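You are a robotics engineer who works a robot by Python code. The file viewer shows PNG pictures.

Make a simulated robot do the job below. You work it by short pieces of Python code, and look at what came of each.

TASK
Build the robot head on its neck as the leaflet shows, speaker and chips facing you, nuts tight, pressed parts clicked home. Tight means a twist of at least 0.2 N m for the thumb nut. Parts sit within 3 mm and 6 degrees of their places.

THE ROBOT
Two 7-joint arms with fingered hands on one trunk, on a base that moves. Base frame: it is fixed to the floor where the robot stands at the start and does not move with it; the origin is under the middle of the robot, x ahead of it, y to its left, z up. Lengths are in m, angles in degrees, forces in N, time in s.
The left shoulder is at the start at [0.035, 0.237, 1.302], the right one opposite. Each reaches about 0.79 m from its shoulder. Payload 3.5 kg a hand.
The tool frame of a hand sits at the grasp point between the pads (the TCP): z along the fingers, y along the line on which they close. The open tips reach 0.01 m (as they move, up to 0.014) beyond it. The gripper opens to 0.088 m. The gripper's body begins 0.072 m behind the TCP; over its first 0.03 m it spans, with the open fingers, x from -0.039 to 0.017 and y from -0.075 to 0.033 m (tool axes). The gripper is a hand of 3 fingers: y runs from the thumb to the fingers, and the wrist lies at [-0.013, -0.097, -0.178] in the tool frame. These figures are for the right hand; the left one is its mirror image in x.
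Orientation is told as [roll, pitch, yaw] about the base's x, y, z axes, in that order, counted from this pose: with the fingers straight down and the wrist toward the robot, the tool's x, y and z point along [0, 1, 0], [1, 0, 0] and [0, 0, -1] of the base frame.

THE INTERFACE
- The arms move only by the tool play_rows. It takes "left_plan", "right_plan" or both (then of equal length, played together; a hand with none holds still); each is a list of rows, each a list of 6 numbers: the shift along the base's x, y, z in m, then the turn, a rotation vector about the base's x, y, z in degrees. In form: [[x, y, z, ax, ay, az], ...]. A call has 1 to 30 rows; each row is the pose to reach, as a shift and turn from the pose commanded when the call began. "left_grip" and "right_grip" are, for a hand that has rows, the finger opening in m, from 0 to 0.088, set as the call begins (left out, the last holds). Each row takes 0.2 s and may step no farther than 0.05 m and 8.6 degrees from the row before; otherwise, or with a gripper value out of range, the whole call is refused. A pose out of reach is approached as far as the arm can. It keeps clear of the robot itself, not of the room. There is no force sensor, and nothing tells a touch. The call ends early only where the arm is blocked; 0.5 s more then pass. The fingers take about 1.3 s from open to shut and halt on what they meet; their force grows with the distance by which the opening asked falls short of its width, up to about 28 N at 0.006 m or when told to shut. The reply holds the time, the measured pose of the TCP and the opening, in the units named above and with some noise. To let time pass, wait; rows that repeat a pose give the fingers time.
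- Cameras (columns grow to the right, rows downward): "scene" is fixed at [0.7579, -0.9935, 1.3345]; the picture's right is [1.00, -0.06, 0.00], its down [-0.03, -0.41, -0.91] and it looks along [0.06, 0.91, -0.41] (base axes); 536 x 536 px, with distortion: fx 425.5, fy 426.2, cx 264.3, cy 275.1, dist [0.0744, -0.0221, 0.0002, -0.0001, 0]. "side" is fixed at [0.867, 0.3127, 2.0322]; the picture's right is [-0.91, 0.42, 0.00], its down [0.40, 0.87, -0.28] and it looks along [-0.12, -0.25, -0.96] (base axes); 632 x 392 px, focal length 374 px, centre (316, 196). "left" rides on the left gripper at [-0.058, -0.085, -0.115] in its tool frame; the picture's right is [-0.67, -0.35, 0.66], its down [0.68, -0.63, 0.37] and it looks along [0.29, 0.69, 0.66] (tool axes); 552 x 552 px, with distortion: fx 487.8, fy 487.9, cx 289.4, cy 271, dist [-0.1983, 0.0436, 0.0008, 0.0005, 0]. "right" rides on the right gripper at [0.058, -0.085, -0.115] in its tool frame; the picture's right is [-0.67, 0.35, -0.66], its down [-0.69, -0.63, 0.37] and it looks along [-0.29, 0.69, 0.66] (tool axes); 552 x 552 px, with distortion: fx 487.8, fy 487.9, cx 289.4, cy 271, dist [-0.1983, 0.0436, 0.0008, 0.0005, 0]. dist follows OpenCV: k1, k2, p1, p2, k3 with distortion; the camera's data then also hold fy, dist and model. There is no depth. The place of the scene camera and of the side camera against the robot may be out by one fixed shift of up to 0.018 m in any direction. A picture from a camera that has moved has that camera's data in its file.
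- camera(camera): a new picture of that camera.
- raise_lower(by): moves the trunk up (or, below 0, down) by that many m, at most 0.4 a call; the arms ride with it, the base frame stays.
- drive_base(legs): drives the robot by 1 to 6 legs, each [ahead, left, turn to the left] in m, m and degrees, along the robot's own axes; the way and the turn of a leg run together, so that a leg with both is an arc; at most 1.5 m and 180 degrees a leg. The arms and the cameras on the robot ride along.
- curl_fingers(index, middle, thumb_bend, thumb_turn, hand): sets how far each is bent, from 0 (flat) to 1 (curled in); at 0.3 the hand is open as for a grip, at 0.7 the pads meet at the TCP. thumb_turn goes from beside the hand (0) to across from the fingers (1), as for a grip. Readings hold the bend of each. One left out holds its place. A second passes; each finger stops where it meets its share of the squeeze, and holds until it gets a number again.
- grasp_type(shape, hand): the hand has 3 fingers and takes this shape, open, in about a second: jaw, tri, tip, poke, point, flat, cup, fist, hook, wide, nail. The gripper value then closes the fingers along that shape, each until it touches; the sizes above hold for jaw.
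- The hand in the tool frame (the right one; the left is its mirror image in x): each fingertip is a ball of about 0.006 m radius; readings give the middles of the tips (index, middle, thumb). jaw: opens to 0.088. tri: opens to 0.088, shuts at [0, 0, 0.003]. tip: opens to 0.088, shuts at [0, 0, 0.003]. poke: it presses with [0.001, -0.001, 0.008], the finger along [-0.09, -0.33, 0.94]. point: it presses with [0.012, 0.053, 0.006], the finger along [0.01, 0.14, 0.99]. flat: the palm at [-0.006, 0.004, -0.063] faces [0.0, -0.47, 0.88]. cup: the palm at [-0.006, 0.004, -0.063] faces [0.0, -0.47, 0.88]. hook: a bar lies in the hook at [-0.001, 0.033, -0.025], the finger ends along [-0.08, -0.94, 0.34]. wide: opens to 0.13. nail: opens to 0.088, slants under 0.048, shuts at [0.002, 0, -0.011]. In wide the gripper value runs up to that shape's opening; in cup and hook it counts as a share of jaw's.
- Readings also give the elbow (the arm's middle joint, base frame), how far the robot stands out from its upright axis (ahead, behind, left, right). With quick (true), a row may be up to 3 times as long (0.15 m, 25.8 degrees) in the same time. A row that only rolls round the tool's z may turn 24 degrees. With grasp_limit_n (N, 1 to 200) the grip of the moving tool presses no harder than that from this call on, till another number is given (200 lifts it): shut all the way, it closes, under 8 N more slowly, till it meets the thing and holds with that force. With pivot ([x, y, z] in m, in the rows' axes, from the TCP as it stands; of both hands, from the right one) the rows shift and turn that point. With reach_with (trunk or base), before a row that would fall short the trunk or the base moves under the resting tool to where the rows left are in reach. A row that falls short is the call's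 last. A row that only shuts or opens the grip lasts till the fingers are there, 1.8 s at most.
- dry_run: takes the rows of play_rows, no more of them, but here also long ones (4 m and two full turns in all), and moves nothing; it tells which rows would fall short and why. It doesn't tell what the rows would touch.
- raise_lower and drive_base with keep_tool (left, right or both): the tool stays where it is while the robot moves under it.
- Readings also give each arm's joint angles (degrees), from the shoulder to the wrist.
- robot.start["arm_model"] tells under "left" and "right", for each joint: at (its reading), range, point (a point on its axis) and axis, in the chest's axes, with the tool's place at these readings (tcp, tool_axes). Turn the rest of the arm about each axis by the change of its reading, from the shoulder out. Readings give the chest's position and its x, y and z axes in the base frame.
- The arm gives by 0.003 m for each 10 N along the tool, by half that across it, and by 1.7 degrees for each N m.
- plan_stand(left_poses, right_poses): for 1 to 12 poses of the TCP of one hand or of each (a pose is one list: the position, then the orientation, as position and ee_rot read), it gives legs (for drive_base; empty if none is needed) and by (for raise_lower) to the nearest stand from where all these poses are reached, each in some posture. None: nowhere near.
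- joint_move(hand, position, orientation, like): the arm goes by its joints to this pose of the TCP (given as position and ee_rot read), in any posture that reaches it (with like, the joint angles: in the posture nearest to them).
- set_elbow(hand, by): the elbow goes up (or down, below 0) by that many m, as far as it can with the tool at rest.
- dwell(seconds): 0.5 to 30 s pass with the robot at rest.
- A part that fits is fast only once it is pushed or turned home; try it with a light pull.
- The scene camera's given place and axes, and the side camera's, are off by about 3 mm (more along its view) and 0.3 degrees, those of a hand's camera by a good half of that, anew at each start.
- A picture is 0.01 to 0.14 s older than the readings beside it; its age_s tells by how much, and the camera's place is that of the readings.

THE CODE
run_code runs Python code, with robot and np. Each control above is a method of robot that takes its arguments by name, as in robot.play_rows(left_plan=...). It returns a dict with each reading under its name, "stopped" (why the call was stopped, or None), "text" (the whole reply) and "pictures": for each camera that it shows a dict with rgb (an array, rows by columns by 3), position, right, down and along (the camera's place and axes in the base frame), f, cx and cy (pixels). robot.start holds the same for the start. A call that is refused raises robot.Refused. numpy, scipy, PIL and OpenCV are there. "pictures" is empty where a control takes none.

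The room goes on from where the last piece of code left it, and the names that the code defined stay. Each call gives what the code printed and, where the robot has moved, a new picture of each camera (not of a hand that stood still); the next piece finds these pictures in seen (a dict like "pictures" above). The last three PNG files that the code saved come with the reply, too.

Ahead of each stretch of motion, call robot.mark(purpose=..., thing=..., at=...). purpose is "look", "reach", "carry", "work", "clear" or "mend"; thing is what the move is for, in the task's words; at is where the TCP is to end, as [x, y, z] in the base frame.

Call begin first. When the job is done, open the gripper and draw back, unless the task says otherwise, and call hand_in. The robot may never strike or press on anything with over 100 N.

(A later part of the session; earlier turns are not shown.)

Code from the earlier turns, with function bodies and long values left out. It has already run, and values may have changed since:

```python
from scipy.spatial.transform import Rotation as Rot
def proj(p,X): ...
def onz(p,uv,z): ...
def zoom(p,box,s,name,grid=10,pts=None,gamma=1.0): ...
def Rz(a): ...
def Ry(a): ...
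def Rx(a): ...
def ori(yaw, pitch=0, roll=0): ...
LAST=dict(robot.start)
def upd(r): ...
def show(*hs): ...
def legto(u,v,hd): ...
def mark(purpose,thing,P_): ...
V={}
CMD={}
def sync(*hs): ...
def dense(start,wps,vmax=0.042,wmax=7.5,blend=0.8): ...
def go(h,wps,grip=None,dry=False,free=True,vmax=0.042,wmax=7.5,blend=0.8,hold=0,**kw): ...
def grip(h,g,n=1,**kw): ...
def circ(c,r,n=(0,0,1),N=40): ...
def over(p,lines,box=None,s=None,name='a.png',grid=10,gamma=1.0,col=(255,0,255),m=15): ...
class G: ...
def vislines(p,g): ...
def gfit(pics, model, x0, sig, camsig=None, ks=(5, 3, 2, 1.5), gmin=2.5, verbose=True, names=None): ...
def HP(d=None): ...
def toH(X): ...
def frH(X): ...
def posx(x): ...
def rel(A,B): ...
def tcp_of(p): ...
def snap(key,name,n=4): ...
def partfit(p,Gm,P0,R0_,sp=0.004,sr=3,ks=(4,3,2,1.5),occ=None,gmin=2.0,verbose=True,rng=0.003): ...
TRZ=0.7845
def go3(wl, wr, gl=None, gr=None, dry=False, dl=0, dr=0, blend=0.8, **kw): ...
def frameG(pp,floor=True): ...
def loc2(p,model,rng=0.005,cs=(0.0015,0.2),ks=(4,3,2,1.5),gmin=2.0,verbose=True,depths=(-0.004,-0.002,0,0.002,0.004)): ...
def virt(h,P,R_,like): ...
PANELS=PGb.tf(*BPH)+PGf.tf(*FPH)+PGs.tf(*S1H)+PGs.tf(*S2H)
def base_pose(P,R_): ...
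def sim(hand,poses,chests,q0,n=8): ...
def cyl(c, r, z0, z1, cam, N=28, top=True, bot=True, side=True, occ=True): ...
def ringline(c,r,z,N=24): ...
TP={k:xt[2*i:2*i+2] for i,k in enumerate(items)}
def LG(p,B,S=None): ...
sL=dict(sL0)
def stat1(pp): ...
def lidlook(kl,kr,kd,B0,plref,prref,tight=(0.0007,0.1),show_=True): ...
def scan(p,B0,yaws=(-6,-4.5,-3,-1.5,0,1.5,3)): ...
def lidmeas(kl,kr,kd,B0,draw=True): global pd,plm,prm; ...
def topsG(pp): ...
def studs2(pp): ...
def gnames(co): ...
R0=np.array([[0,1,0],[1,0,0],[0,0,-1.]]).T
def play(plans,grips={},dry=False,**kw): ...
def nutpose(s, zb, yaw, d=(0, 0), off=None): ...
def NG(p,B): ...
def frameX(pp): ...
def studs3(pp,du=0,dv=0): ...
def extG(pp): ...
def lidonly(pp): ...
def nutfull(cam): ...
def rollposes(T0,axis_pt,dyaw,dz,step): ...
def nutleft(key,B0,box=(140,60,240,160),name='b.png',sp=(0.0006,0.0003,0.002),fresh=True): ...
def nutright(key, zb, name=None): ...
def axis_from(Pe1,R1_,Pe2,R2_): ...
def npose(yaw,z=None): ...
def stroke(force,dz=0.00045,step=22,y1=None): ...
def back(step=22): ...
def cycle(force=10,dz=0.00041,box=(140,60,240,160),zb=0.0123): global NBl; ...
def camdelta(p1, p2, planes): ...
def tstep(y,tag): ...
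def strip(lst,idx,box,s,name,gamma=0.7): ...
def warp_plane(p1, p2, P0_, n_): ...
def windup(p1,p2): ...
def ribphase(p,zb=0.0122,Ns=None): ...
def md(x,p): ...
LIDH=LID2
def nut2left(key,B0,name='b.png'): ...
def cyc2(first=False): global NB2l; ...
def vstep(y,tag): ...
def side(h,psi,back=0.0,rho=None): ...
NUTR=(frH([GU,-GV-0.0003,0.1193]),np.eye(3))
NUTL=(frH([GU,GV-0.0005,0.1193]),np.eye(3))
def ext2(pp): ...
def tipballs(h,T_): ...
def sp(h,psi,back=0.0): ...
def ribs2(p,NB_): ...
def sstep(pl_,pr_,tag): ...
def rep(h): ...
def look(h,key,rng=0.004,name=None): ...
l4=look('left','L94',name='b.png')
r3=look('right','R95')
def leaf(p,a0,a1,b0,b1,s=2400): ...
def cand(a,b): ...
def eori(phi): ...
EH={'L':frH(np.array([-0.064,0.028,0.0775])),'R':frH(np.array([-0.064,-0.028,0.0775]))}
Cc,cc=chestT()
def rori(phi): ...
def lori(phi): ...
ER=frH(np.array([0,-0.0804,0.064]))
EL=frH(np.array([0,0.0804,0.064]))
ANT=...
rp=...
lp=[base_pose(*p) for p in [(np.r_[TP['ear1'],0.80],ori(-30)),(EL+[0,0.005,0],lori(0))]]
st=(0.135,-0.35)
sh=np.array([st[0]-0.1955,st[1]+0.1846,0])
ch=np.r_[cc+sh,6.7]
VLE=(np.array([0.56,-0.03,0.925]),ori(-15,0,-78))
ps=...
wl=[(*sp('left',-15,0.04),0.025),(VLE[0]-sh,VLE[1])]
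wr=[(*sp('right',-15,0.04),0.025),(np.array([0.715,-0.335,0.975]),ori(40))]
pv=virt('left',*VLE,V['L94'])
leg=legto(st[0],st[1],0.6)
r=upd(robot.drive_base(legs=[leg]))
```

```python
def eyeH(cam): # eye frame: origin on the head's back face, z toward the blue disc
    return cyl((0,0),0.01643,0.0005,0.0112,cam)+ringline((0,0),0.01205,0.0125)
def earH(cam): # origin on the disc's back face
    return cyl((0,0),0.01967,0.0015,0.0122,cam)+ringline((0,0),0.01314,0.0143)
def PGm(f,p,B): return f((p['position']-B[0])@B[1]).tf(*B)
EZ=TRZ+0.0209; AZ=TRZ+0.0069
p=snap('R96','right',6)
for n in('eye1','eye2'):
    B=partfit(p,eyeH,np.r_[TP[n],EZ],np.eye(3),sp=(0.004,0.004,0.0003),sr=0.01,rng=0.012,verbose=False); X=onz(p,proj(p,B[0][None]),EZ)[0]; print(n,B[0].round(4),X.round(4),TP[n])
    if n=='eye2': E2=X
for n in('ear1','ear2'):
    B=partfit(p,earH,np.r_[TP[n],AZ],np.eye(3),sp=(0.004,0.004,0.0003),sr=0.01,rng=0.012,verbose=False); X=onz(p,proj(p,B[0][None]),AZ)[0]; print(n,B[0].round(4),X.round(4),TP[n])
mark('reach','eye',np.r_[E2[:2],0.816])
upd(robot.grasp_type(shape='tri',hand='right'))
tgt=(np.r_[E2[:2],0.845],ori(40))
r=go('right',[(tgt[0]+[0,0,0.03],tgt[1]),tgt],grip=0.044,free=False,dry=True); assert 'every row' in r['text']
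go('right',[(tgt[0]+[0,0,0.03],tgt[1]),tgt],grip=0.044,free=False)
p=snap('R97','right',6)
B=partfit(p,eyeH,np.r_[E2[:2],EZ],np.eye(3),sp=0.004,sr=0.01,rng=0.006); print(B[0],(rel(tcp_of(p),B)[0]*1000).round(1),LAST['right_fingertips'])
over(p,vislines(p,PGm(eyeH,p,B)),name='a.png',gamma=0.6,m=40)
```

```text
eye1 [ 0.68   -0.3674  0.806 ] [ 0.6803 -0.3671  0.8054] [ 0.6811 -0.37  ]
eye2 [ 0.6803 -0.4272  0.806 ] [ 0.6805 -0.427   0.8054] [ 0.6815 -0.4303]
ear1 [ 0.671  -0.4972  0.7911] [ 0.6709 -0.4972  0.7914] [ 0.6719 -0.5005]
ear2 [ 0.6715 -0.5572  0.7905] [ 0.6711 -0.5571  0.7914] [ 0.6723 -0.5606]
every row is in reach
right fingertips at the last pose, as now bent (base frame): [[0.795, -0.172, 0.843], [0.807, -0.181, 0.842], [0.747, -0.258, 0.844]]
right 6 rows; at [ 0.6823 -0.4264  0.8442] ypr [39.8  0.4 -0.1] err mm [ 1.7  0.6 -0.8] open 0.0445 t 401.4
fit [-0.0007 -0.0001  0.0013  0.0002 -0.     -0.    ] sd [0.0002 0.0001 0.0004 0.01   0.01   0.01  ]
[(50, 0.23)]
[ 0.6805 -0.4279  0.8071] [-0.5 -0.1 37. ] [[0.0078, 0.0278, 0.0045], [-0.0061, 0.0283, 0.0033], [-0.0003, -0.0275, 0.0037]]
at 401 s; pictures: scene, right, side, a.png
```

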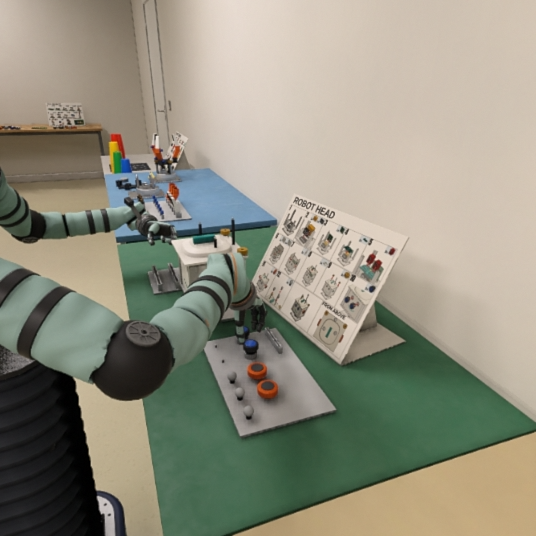

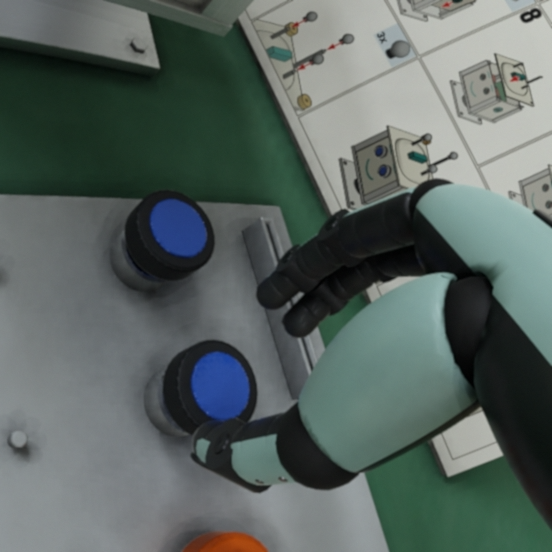

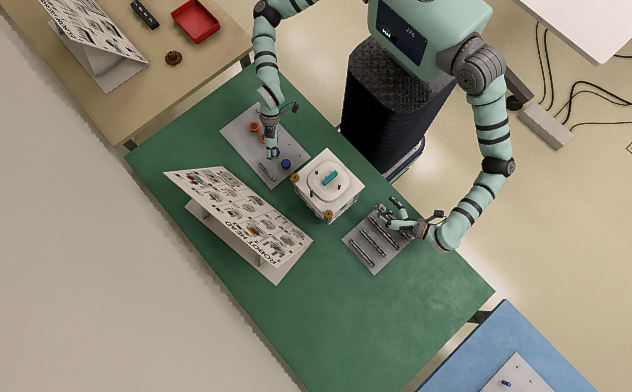

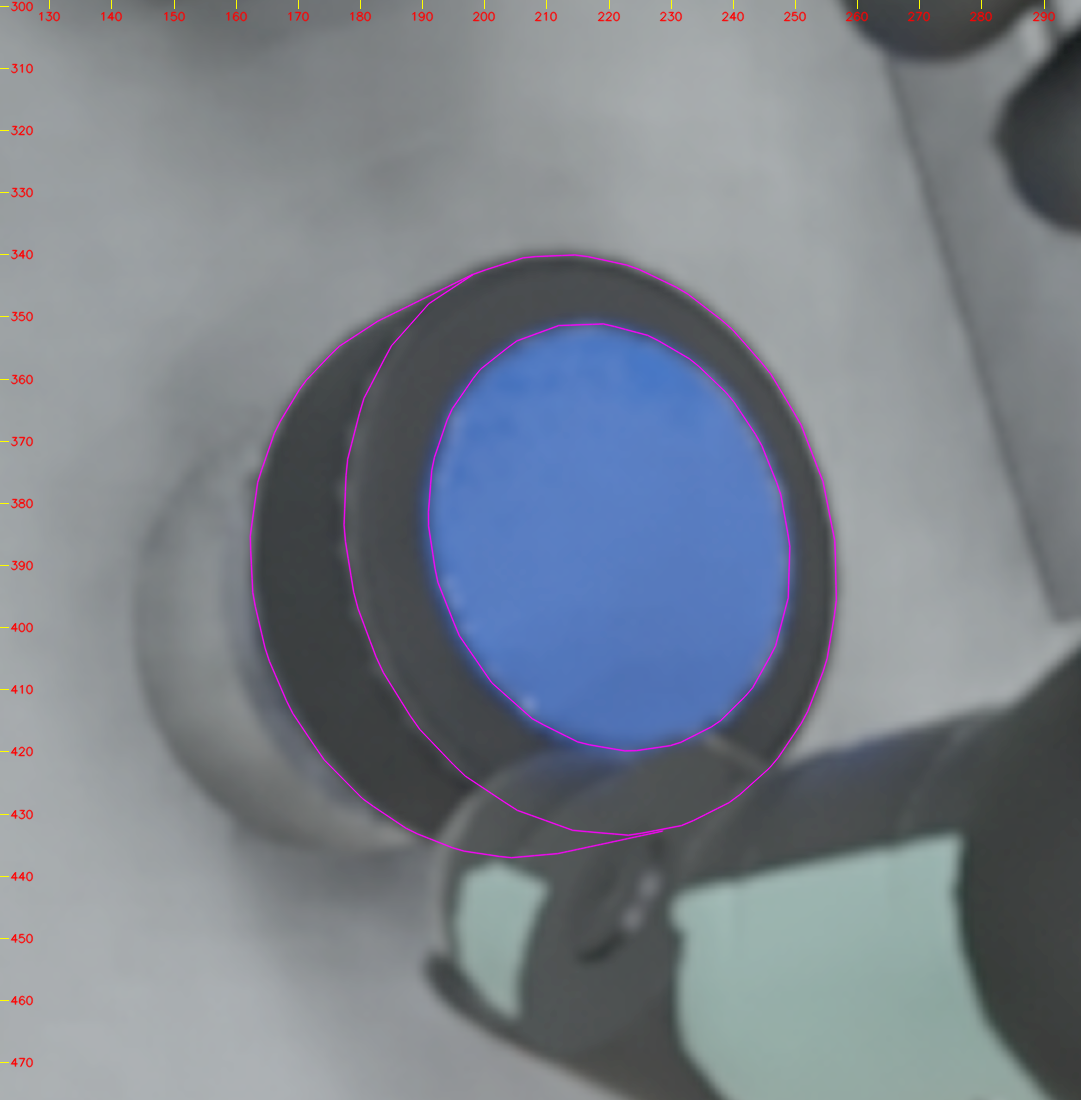

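```python
def descend(h,p,B,goal):
    # shift that brings the part's origin to 'goal' in the tool frame
    T_=tcp_of(p); o=rel(T_,B)[0]; return CMD[h][0]+T_[1]@(o-np.array(goal))
tg=descend('right',p,B,(0.0,0.0005,0.0107)); print(tg-CMD['right'][0])
go('right',[(tg,ori(40),0.018)],free=False)
grip('right',0.0,grasp_limit_n=7)
def inhand(h,key,f,z0,name=None,sr=3,box=None):
    p=snap(key,h,6); T_=tcp_of(p); Rn=T_[1]@np.diag([1,-1,-1])
    B=partfit(p,f,T_[0]+T_[1]@np.array([0,0.0005,z0]),Rn,sp=0.003,sr=(sr,sr,sr),rng=0.003,verbose=False)
    o=rel(T_,B); print(key,'part in tool mm',(o[0]*1000).round(1),'axis tilt',np.degrees(o[1][:2,2]).round(1),'open',LAST[h+'_opening'])
    if name: over(p,vislines(p,PGm(f,p,B)),name=name,gamma=0.6,m=50,box=box)
    return p,B
p,B=inhand('right','R98',eyeH,0.0107,'a.png')
```

```text
[-0.0002 -0.0009 -0.0263]
right 3 rows; at [ 0.6803 -0.4273  0.8193] ypr [39.7  0.3  0. ] err mm [-0.1  0.6  0.6] open 0.0445 t 402.3
right open 0.027 at [ 0.6799 -0.4271  0.819 ] ypr [40.2  0.3  0. ] tips [[0.0065, 0.0172, 0.0038], [-0.0071, 0.0195, 0.0031], [-0.0004, -0.0228, 0.0033]] t 403.7
R98 part in tool mm [-0.6 -0.  11.9] axis tilt [-0.4 -2.3] open 0.027
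at 404 s; pictures: scene, right, side, a.png
```

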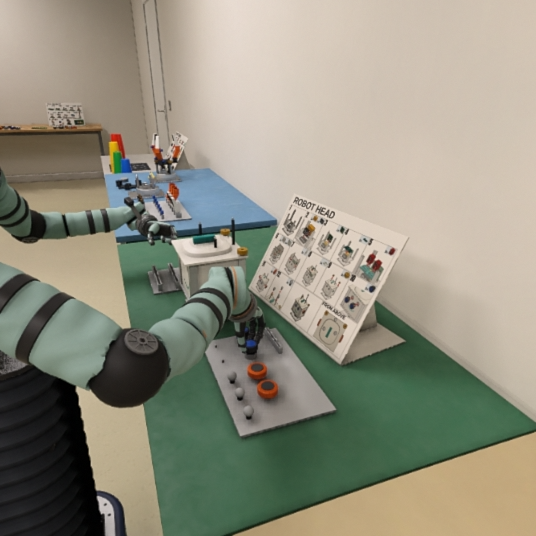

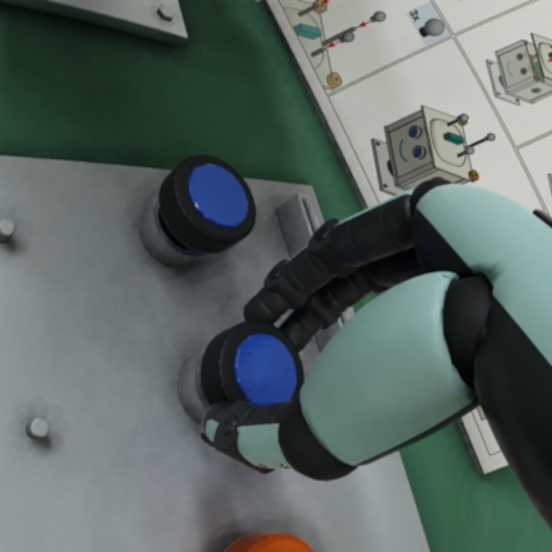

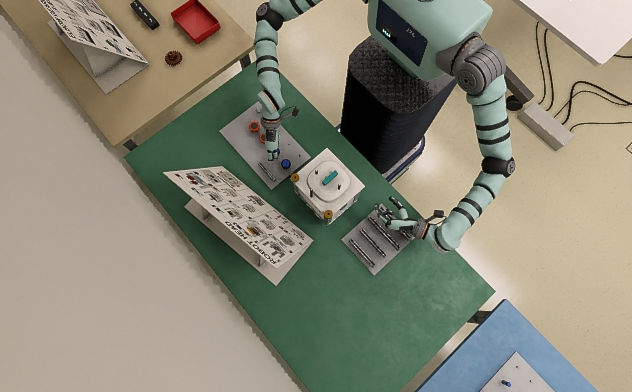

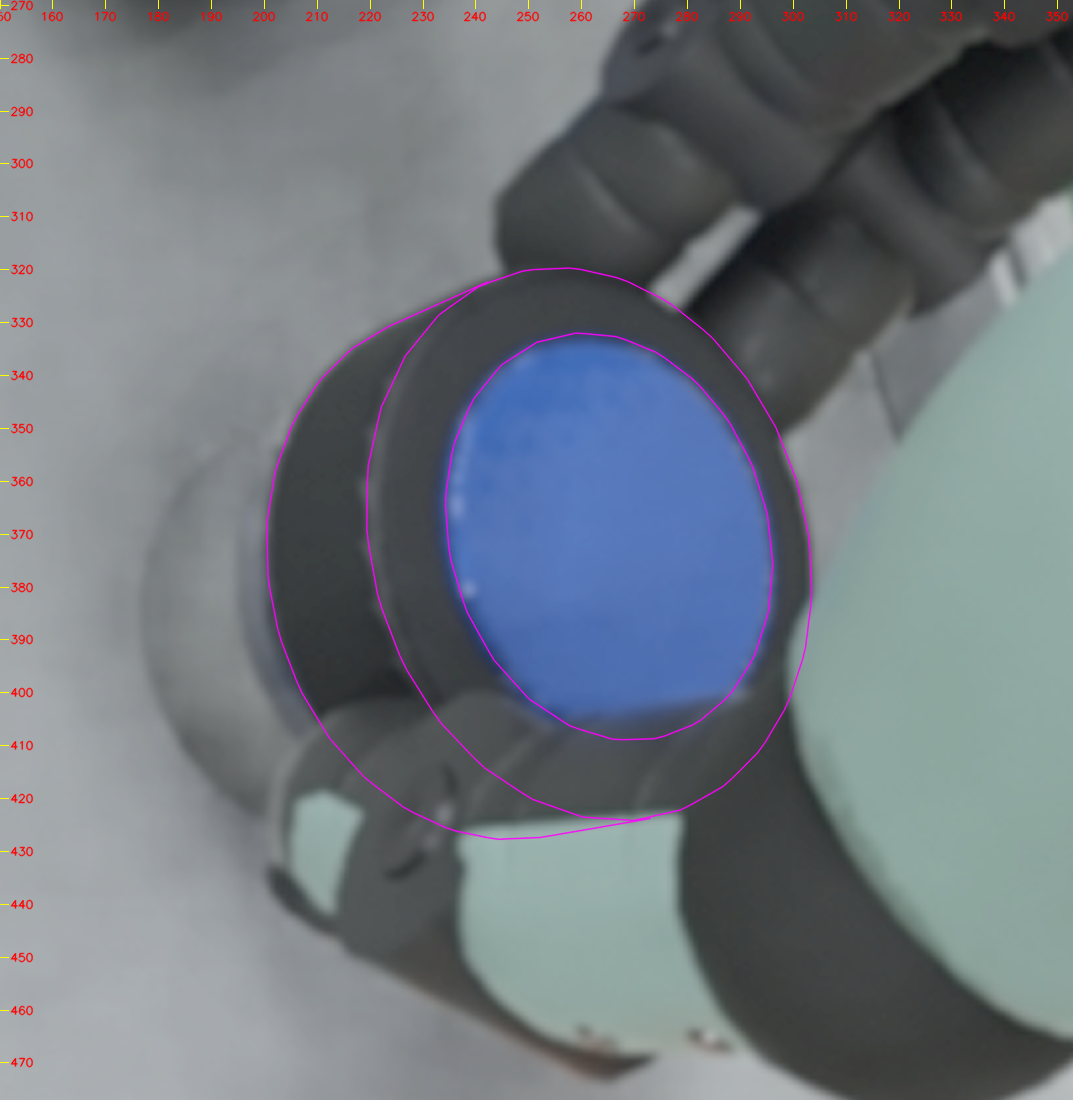

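```python
mark('carry','eye',EH['L']+[-0.011,0,0])
P0=CMD['right'][0]
go('right',[(P0+[0,0,0.016],ori(40),0.008),(P0+[0,0,0.04],ori(40),0.02)],grip=0.0,free=False,grasp_limit_n=10)
p,B=inhand('right','R99',eyeH,0.0115,'a.png'); print(LAST['right_fingertips'])
```

```text
right 5 rows; at [ 0.6797 -0.4277  0.859 ] ypr [40.2  0.3  0.1] err mm [-0.6  0.3  0.3] open 0.0254 t 405.2
R99 part in tool mm [-1.2  1.  13.4] axis tilt [-1.5 -2.7] open 0.0254
[[0.0081, 0.0162, 0.0041], [-0.0065, 0.02, 0.004], [-0.0004, -0.0228, 0.0033]]
at 405 s; pictures: scene, right, side, a.png
```

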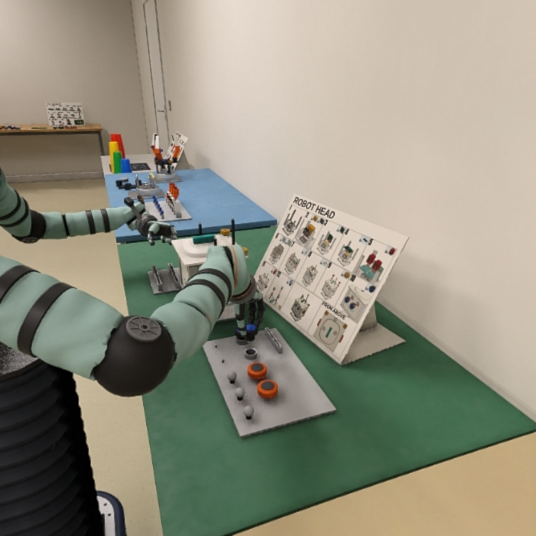

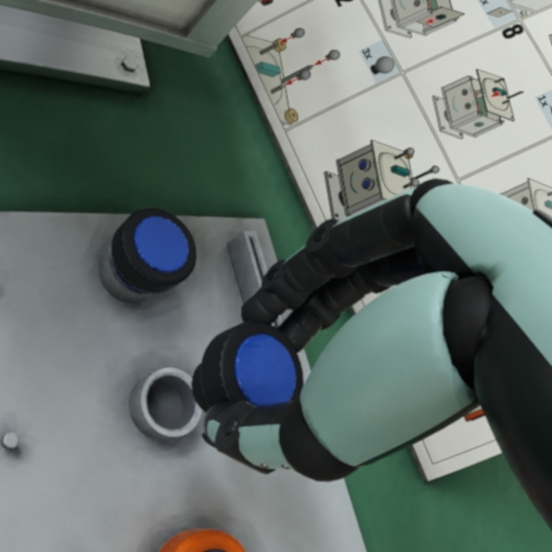

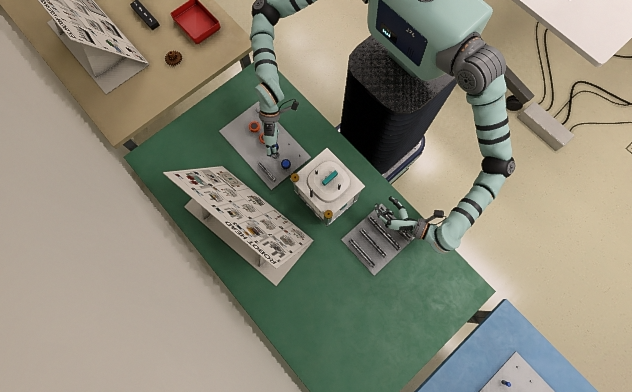

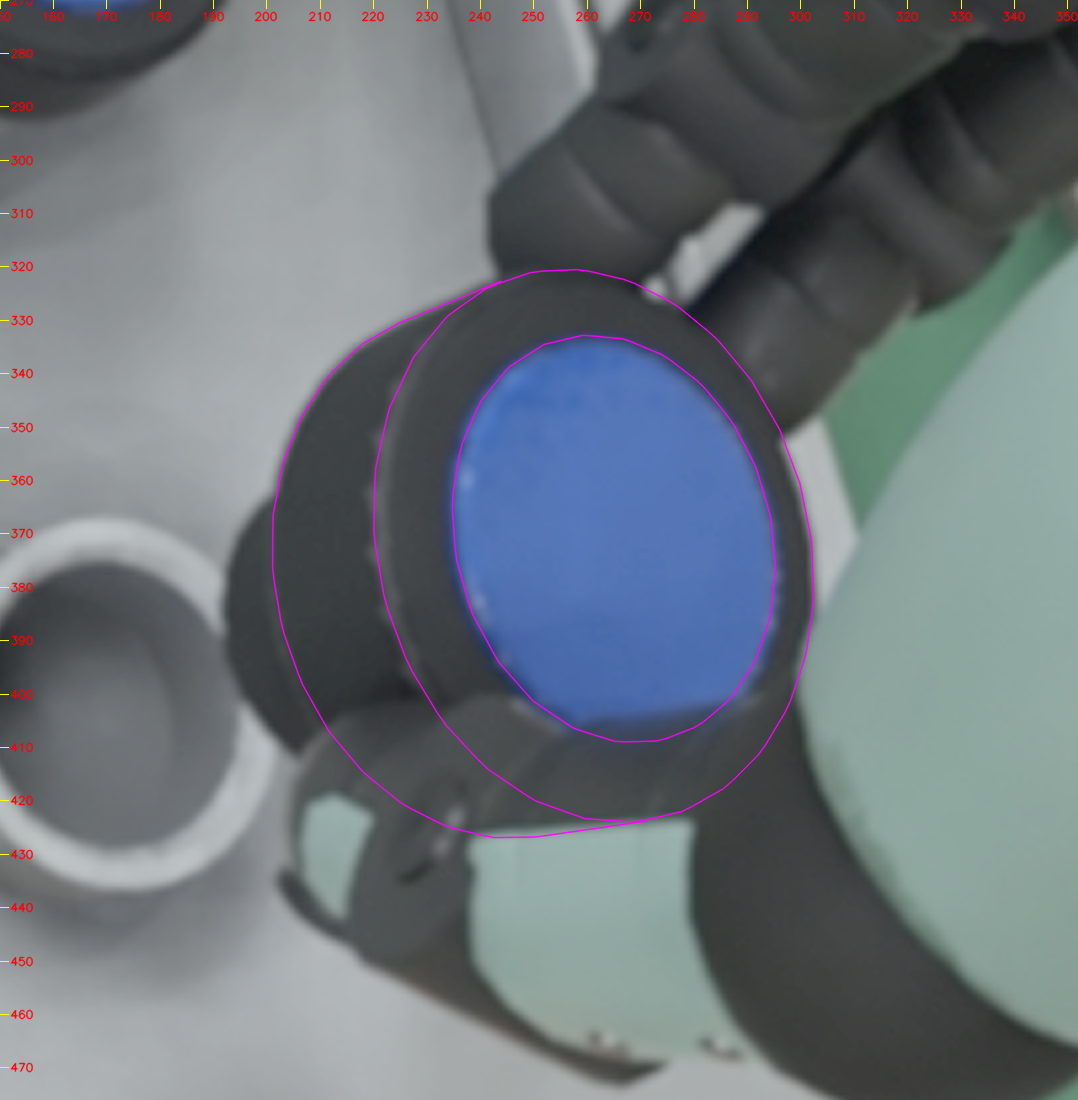

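```python
def handpts(h,op,extra=()):
    s=1 if h=='right' else -1; y=op/2+0.006
    L=[(0.007,y,0.003,0.006),(-0.007,y,0.003,0.006),(0,-y,0.003,0.007),(0.007,y+0.012,-0.02,0.008),(-0.007,y+0.012,-0.02,0.008),(0.008,y+0.015,-0.047,0.011),(-0.012,y+0.015,-0.047,0.011),(0,-y-0.004,-0.025,0.01),(0.005,-y-0.01,-0.055,0.015),(-0.005,0.005,-0.08,0.028),(-0.005,-0.04,-0.09,0.03),(-0.01,-0.06,-0.13,0.035),(-0.013,-0.097,-0.178,0.045),(0.058,-0.085,-0.115,0.022)]
    A=np.array(L+[(e[0]*s,e[1],e[2],e[3]) for e in extra]); A[:,0]*=s; return A
def boxd(X,lo,hi): return np.linalg.norm(np.maximum(np.maximum(np.array(lo)-X,X-np.array(hi)),0),axis=1)
OBS={'head':((0.587,-0.272,0.83),(0.725,-0.107,0.953)),'lid':((0.575,-0.276,0.952),(0.729,-0.103,0.958)),'dome':((0.59,-0.255,0.957),(0.71,-0.125,0.973)),'handle':((0.616,-0.196,0.97),(0.67,-0.184,0.989)),'neck':((0.59,-0.26,0.78),(0.72,-0.12,0.795)),'table':((0.449,-0.8,0.7),(1.1,0.6,0.785)),
 'tall':((0.714,-0.194,0.96),(0.722,-0.186,1.027)),'a1':((0.639,-0.155,0.96),(0.647,-0.147,1.012)),'a2':((0.657,-0.235,0.96),(0.665,-0.227,0.997)),'nutR':((0.705,-0.278,0.957),(0.731,-0.252,0.971)),'nutL':((0.705,-0.127,0.957),(0.731,-0.102,0.971)),
 'eyes':((0.664,-0.445,0.785),(0.697,-0.35,0.818)),'ears':((0.651,-0.578,0.785),(0.691,-0.477,0.806)),'bulbs':((0.609,-0.612,0.785),(0.629,-0.488,0.809)),'rack':((0.54,-0.06,0.78),(0.73,0.13,0.815))}
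def clearance(h,wps,op,extra=(),start=None,skip=(),blend=0.8,lim=0.03):
    ss,Zs=dense(start or CMD[h],wps,0.042,7.5,blend); A=handpts(h,op,extra); out={}
    for s_,z in zip(ss[::3],Zs[::3]):
        X=z[:3]+A[:,:3]@Rot.from_quat(z[3:]).as_matrix().T
        for k,(lo,hi) in OBS.items():
            if k in skip: continue
            d=boxd(X,lo,hi)-A[:,3]; i=d.argmin()
            if d[i]<out.get(k,(lim,))[0]: out[k]=(round(float(d[i]),3),int(i),round(float(s_/ss[-1]),2))
    print(h,'clearance',out)
EYEX=[(0,0,0.005,0.017),(0,0,0.024,0.011)]
PHI=100
def eyepath(sock):
    return [(np.array([0.60,-0.39,0.895]),Rot.from_matrix(ori(40)).as_matrix()@Rot.from_rotvec(0.45*Rot.from_matrix(ori(40).T@eori(PHI)).as_rotvec()).as_matrix()),(np.array([0.535,-0.30,0.912]),ori(40)@Rot.from_rotvec(0.85*Rot.from_matrix(ori(40).T@eori(PHI)).as_rotvec()).as_matrix()),(EH[sock]+[-0.047,0,0],eori(PHI))]
w=eyepath('L'); clearance('right',w,0.033,EYEX)
r=go('right',w,free=False,dry=True); print(r['text'][:300]); assert 'every row' in r['text']
go('right',w,free=False); show('right')
```

```text
right clearance {'eyes': (0.006, 15, 0.0), 'head': (0.008, 15, 1.0), 'lid': (0.027, 15, 1.0)}
every row is in reach
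right fingertips at the last pose, as now bent (base frame): [[0.568, 0.015, 0.904], [0.566, 0.02, 0.918], [0.578, -0.021, 0.919]]
every row is in reach
right fingertips at the last pose, as now bent (base frame): [[0.568, 0.015, 0.904], [0.566, 0.02, 0.918], [0.578, -0.021, 0.919]]
right 17 rows; at [ 0.5453 -0.1633  0.9147] ypr [ 89.8   9.9 -90.1] err mm [ 0.7 -1.4 -0.3] open 0.026 t 409.2
right [ 0.5453 -0.1633  0.9147] ypr [ 89.8   9.9 -90.1] open 0.026 q [66.3, 3.5, -92.9, 96.3, -5.1, -88.6, 25.4] elb [ 0.448 -0.528  1.004]
t 409.2 base [ 0.1345 -0.3519] 0.9 chest [ 0.1443 -0.3517  1.1684]
at 409 s; pictures: scene, right, side
```

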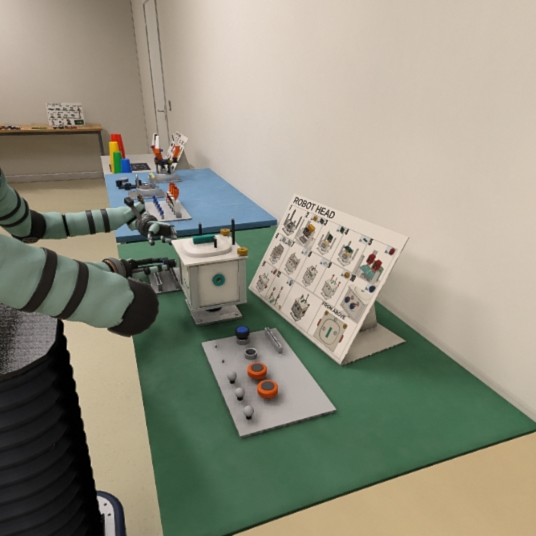

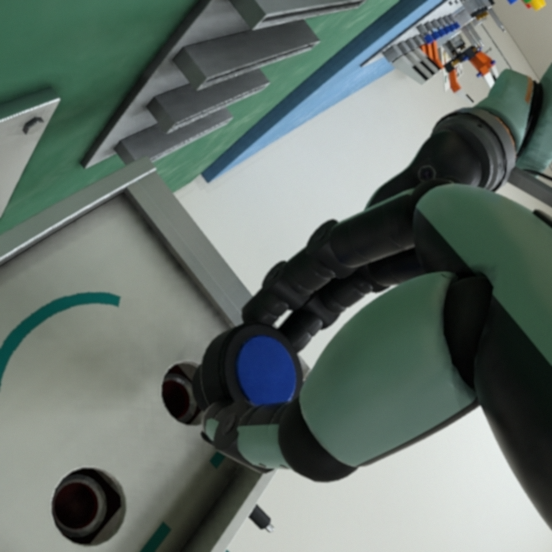

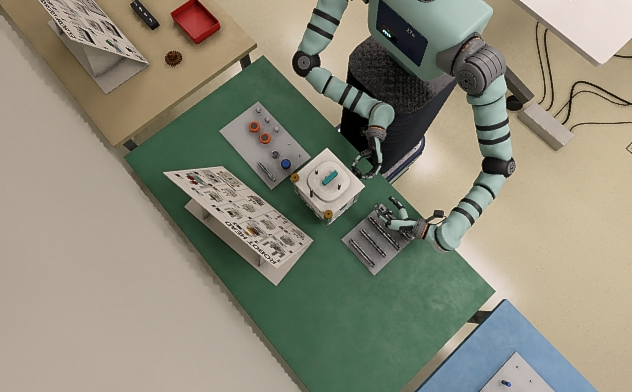

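```python
pr=snap('R100','right',8); pl=snap('L95','left',8)
HR=HP()[1]; UX=HR[:,0]
def faceG(pp,fu=-0.064,fz=0.0778,fv=0.028,fr=0.0127):
    g=G()
    for s in(1,-1): g.poly(circ(frH([fu,s*fv,fz]),fr,UX,28))
    return g
def ext3(pp): return ext2(pp)+faceG(pp)
rc=loc2(pr,ext3,0.008); lc=loc2(pl,ext3,0.008)
over(rc,vislines(rc,ext3(rc))+[circ(frH([-0.0513,s*0.028,0.0772]),r_,UX) for s in(1,-1) for r_ in(0.0075,0.0106)],box=(0,280,320,552),name='a.png',gamma=0.5)
over(lc,vislines(lc,ext3(lc)),box=(340,230,552,420),name='b.png',gamma=0.6)
zoom(lc,(370,270,500,400),8,'c.png',gamma=0.5)
```

```text
right cam shift [-2.6 -0.6  0.2] in tool [-0.1 -0.6 -2.6] rot [0.02 0.44 0.3 ] score 0.81
left cam shift [-0.6  1.  -0.7] in tool [ 0.8 -0.9 -0.7] rot [-0.28  0.12 -0.16] score 0.9
at 409 s; pictures: a.png, b.png, c.png
```

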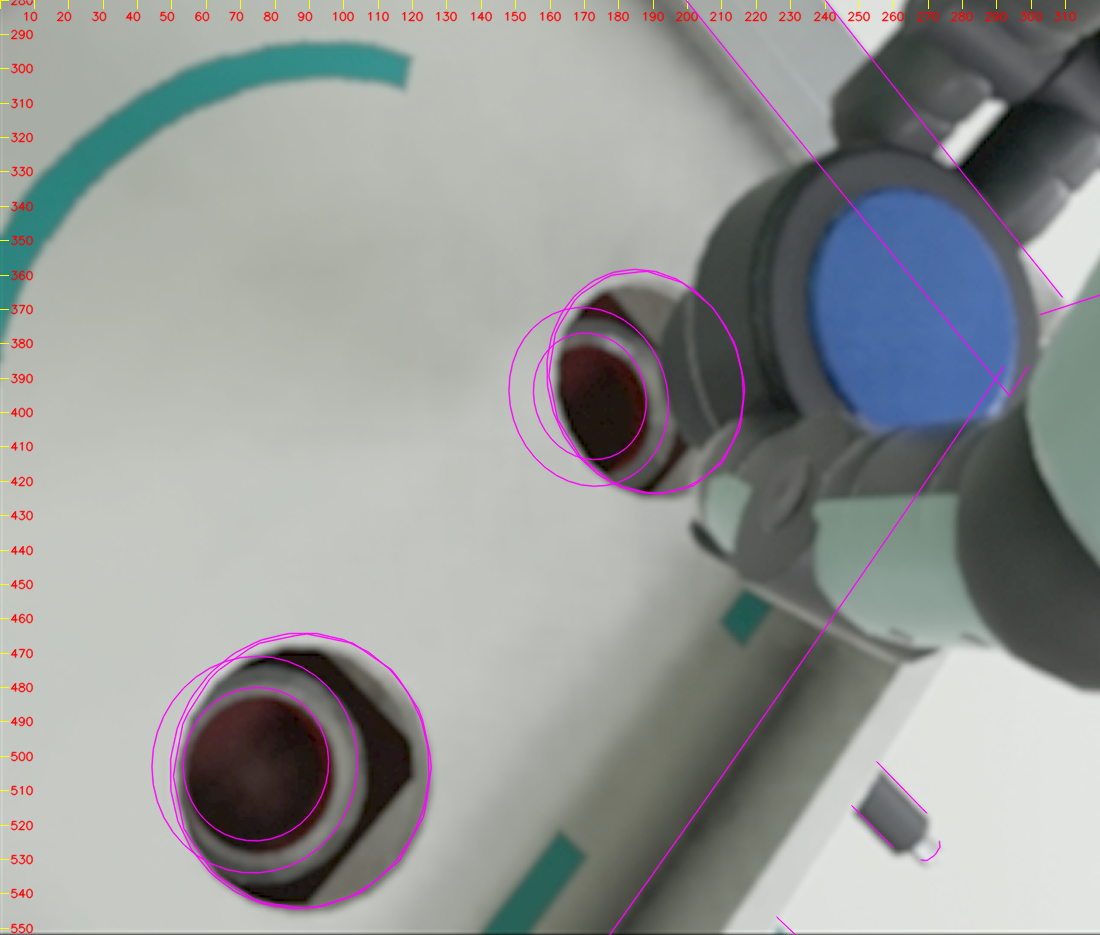

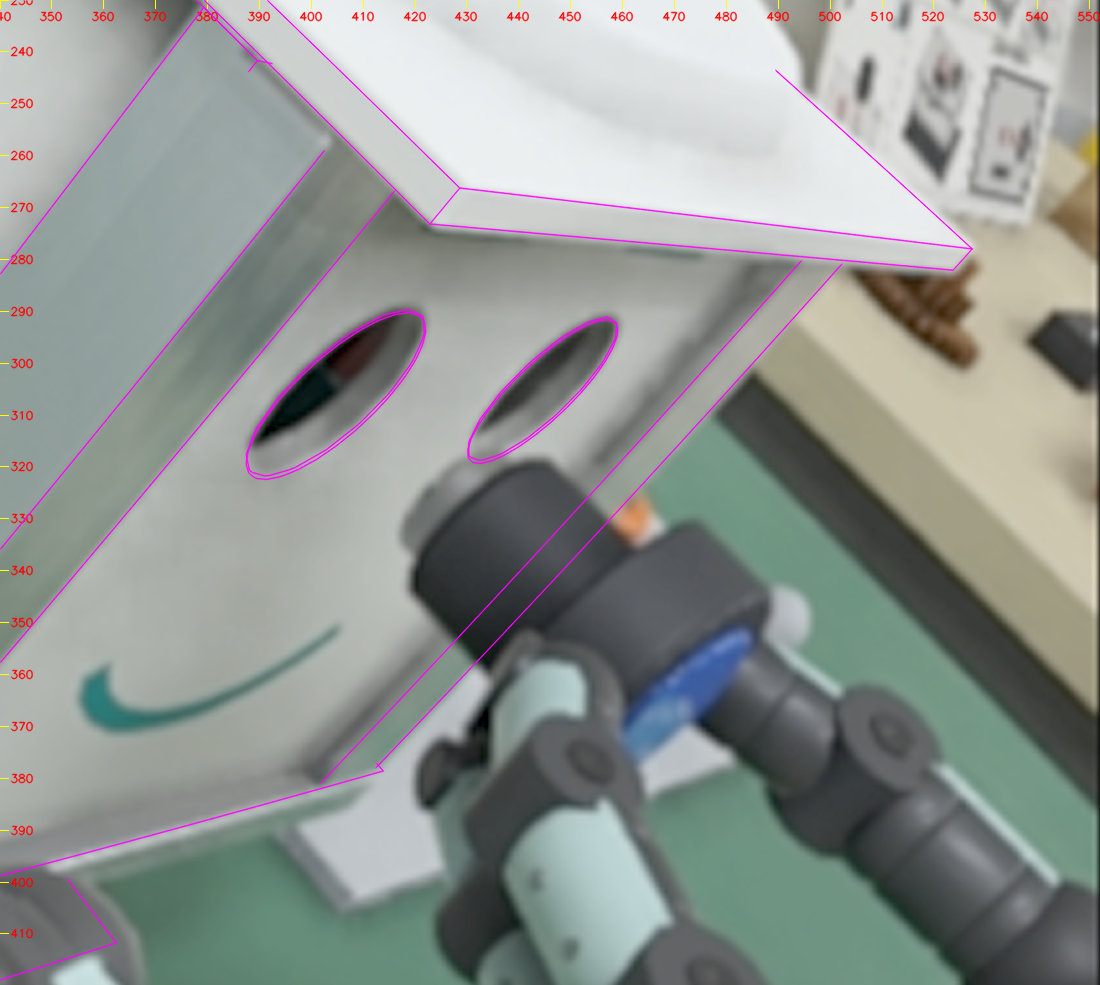

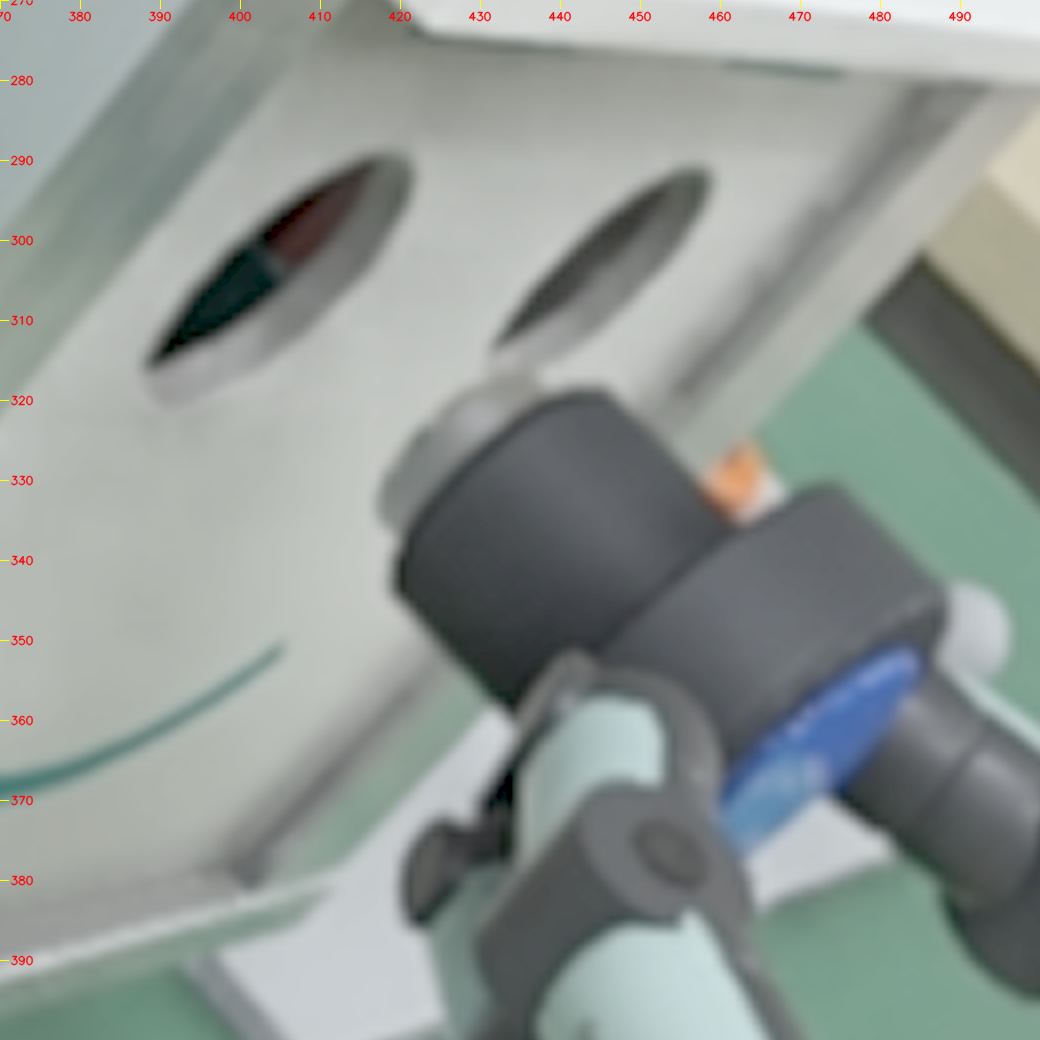

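```python
print(type(PANELS),len(PANELS.L),[len(l) for l in PANELS.L],[np.round(toH(l.mean(0)),4).tolist() for l in PANELS.L if len(l)>20])
PAN0=G(); PAN0.B=PANELS.B; PAN0.L=[l for l in PANELS.L if not(len(l)>20 and toH(l.mean(0))[0]<-0.05)]
def ext0(pp): return frameG(pp)+PAN0+LG(pp,LIDH)+studs3(pp)+NG(pp,NUTR)+NG(pp,NUTL)
SE=dict(fu=-0.064,fv0=0.0,fv=0.028,fz=0.0778,fr=0.0122,br=0.0108,bl=0.0165,pr=0.007,pl=0.021,ru=-0.0513,rvL=0.028,rzL=0.0772,rvR=-0.028,rzR=0.0772,ri=0.0076,ro=0.0106)
def eyeF(cam,S=None):
    S=S or SE
    return eyeH(cam)+cyl((0,0),S['br'],-S['bl'],0,cam,top=False)+cyl((0,0),S['pr'],-S['pl'],-S['bl'],cam,top=False,N=20)
def faceG(pp,S=None,rings=True):
    S=S or SE; g=G()
    for s,k in((1,'L'),(-1,'R')):
        c=frH([S['fu'],S['fv0']+s*S['fv'],S['fz']]); g.poly(circ(c,S['fr'],UX,28))
    return g
def ringpts(pp,S,k,r_,S0):
    # arc of the ring seen through the hole (chosen with the fixed values S0)
    s=1 if k=='L' else -1; c0=frH([S0['fu'],S0['fv0']+s*S0['fv'],S0['fz']])
    l0=circ(frH([S0['ru'],S0['rv'+k],S0['rz'+k]]),S0[r_],UX,36); cam=pp['cam0']; ok=np.ones(len(l0),bool)
    for du in(0,0.003):
        t=((c0+du*UX-cam)@UX)/((l0-cam)@UX); ok&=np.linalg.norm(cam+(l0-cam)*t[:,None]-c0-du*UX,axis=1)<S0['fr']-0.0008
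    l=circ(frH([S['ru'],S['rv'+k],S['rz'+k]]),S[r_],UX,36)[:-1]; ok=ok[:-1]
    if ok.sum()<4: return None
    i0=np.argmin(ok) if not ok.all() else 0; l=np.roll(l,-i0,0); ok=np.roll(ok,-i0); return l[ok]
def noocc(g): h=G(); h.L=g.L; return h
for c in(rc,lc): c['cam0']=c['position'].copy()
T_=tcp_of(rc); B0=(T_[0]+T_[1]@np.array([-0.0008,0.0005,0.0125]),T_[1]@np.diag([1,-1,-1]))
nmS=list(SE); S0=dict(SE)
def mdE(x,pp):
    S=dict(zip(nmS,x[6:])); B=(B0[0]+x[:3],posx(x)[1]@B0[1])
    g=ext0(pp)+faceG(pp,S)+eyeF((pp['position']-B[0])@B[1],S).tf(*B)
    return g
sig=np.r_[[0.002]*3,[3]*3,[0.001,0.001,0.0005,0.001,0.001,0.001,0.002,0.001,0.002],[0]*7]
x,cs2=gfit([rc,lc],mdE,np.r_[np.zeros(6),[SE[k] for k in nmS]],sig,camsig=[(0.0015,0.2)]*2,ks=(4,3,2,1.5,1.5),gmin=1.5,names=['x','y','z','a','b','c']+nmS)
SE.update(dict(zip(nmS,x[6:]))); BE=(B0[0]+x[:3],posx(x)[1]@B0[1]); rc2,lc2=cs2
print('eye in H',(toH(BE[0])*1000).round(1),'axis',np.degrees(HR.T@BE[1][:,2]).round(1),'peg tip',(toH(BE[0]-BE[1][:,2]*SE['pl'])*1000).round(1),'in tool',(rel(tcp_of(rc2),BE)[0]*1000).round(1))
rl=[circ(frH([-0.0513,s*0.028,0.0772]),r_,UX) for s in(1,-1) for r_ in(0.0075,0.0106)]
over(rc2,vislines(rc2,mdE(x,rc2))+rl,box=(30,300,320,552),name='a.png',gamma=0.5)
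over(lc2,vislines(lc2,mdE(x,lc2)),box=(370,270,500,400),name='b.png',gamma=0.6)
```

```text
<class 'G'> 56 [5, 5, 5, 5, 26, 26, 26, 26, 22, 22, 22, 22, 5, 5, 5, 5, 26, 26, 26, 26, 22, 22, 22, 22, 17, 17, 5, 5, 5, 5, 26, 26, 26, 26, 22, 22, 22, 22, 29, 21, 21, 5, 5, 5, 5, 26, 26, 26, 26, 22, 22, 22, 22, 29, 21, 21] [[0.0603, 0.0, -0.0005], [0.0643, 0.0, -0.0005], [0.0603, 0.0, 0.1135], [0.0643, 0.0, 0.1135], [0.0603, -0.069, 0.0565], [0.0603, 0.069, 0.0565], [0.0643, -0.069, 0.0565], [0.0643, 0.069, 0.0565], [-0.0638, 0.0002, -0.0008], [-0.0598, 0.0002, -0.0008], [-0.0638, 0.0002, 0.1132], [-0.0598, 0.0002, 0.1132], [-0.0638, -0.0688, 0.0562], [-0.0638, 0.0692, 0.0562], [-0.0598, -0.0688, 0.0562], [-0.0598, 0.0692, 0.0562], [0.0002, -0.0772, -0.0007], [0.0002, -0.0732, -0.0007], [0.0002, -0.0772, 0.1133], [0.0002, -0.0732, 0.1133], [0.0562, -0.0772, 0.0563], [-0.0558, -0.0772, 0.0563], [0.0562, -0.0732, 0.0563], [-0.0558, -0.0732, 0.0563], [0.0002, -0.0804, 0.0646], [0.0002, -0.0804, 0.0643], [0.0002, -0.0732, 0.0644], [0.0002, 0.0772, -0.0012], [0.0002, 0.0732, -0.0012], [0.0002, 0.0772, 0.1128], [0.0002, 0.0732, 0.1128], [-0.0558, 0.0772, 0.0558], [0.0562, 0.0772, 0.0558], [-0.0558, 0.0732, 0.0558], [0.0562, 0.0732, 0.0558], [0.0002, 0.0804, 0.0641], [0.0002, 0.0804, 0.0638], [0.0002, 0.0732, 0.0639]]
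x=-0.0000(0.0001)  y=-0.0002(0.0001)  z=0.0006(0.0001)  a=0.0059(2.9995)  b=1.6013(0.1888)  c=0.4022(0.2254)  fu=-0.0635(0.0001)  fv0=-0.0000(0.0001)  fv=0.0281(0.0001)  fz=0.0782(0.0001)  fr=0.0120(0.0001)  br=0.0101(0.0001)  bl=0.0160(0.0001)  pr=0.0072(0.0001)  pl=0.0205(0.0001)
[(128, 0.28), (575, 0.37)]
  cam 0 [0.3 0.  0.5] [-0.15  0.04  0.05]
  cam 1 [ 0.  -0.4 -0.2] [-0.01 -0.03  0.03]
eye in H [-100.4   25.7   79.5] axis [-57.3  -0.4   1.5] peg tip [-79.9  25.8  78.9] in tool [-1.1  0.  12.2]
at 409 s; pictures: a.png, b.png
```

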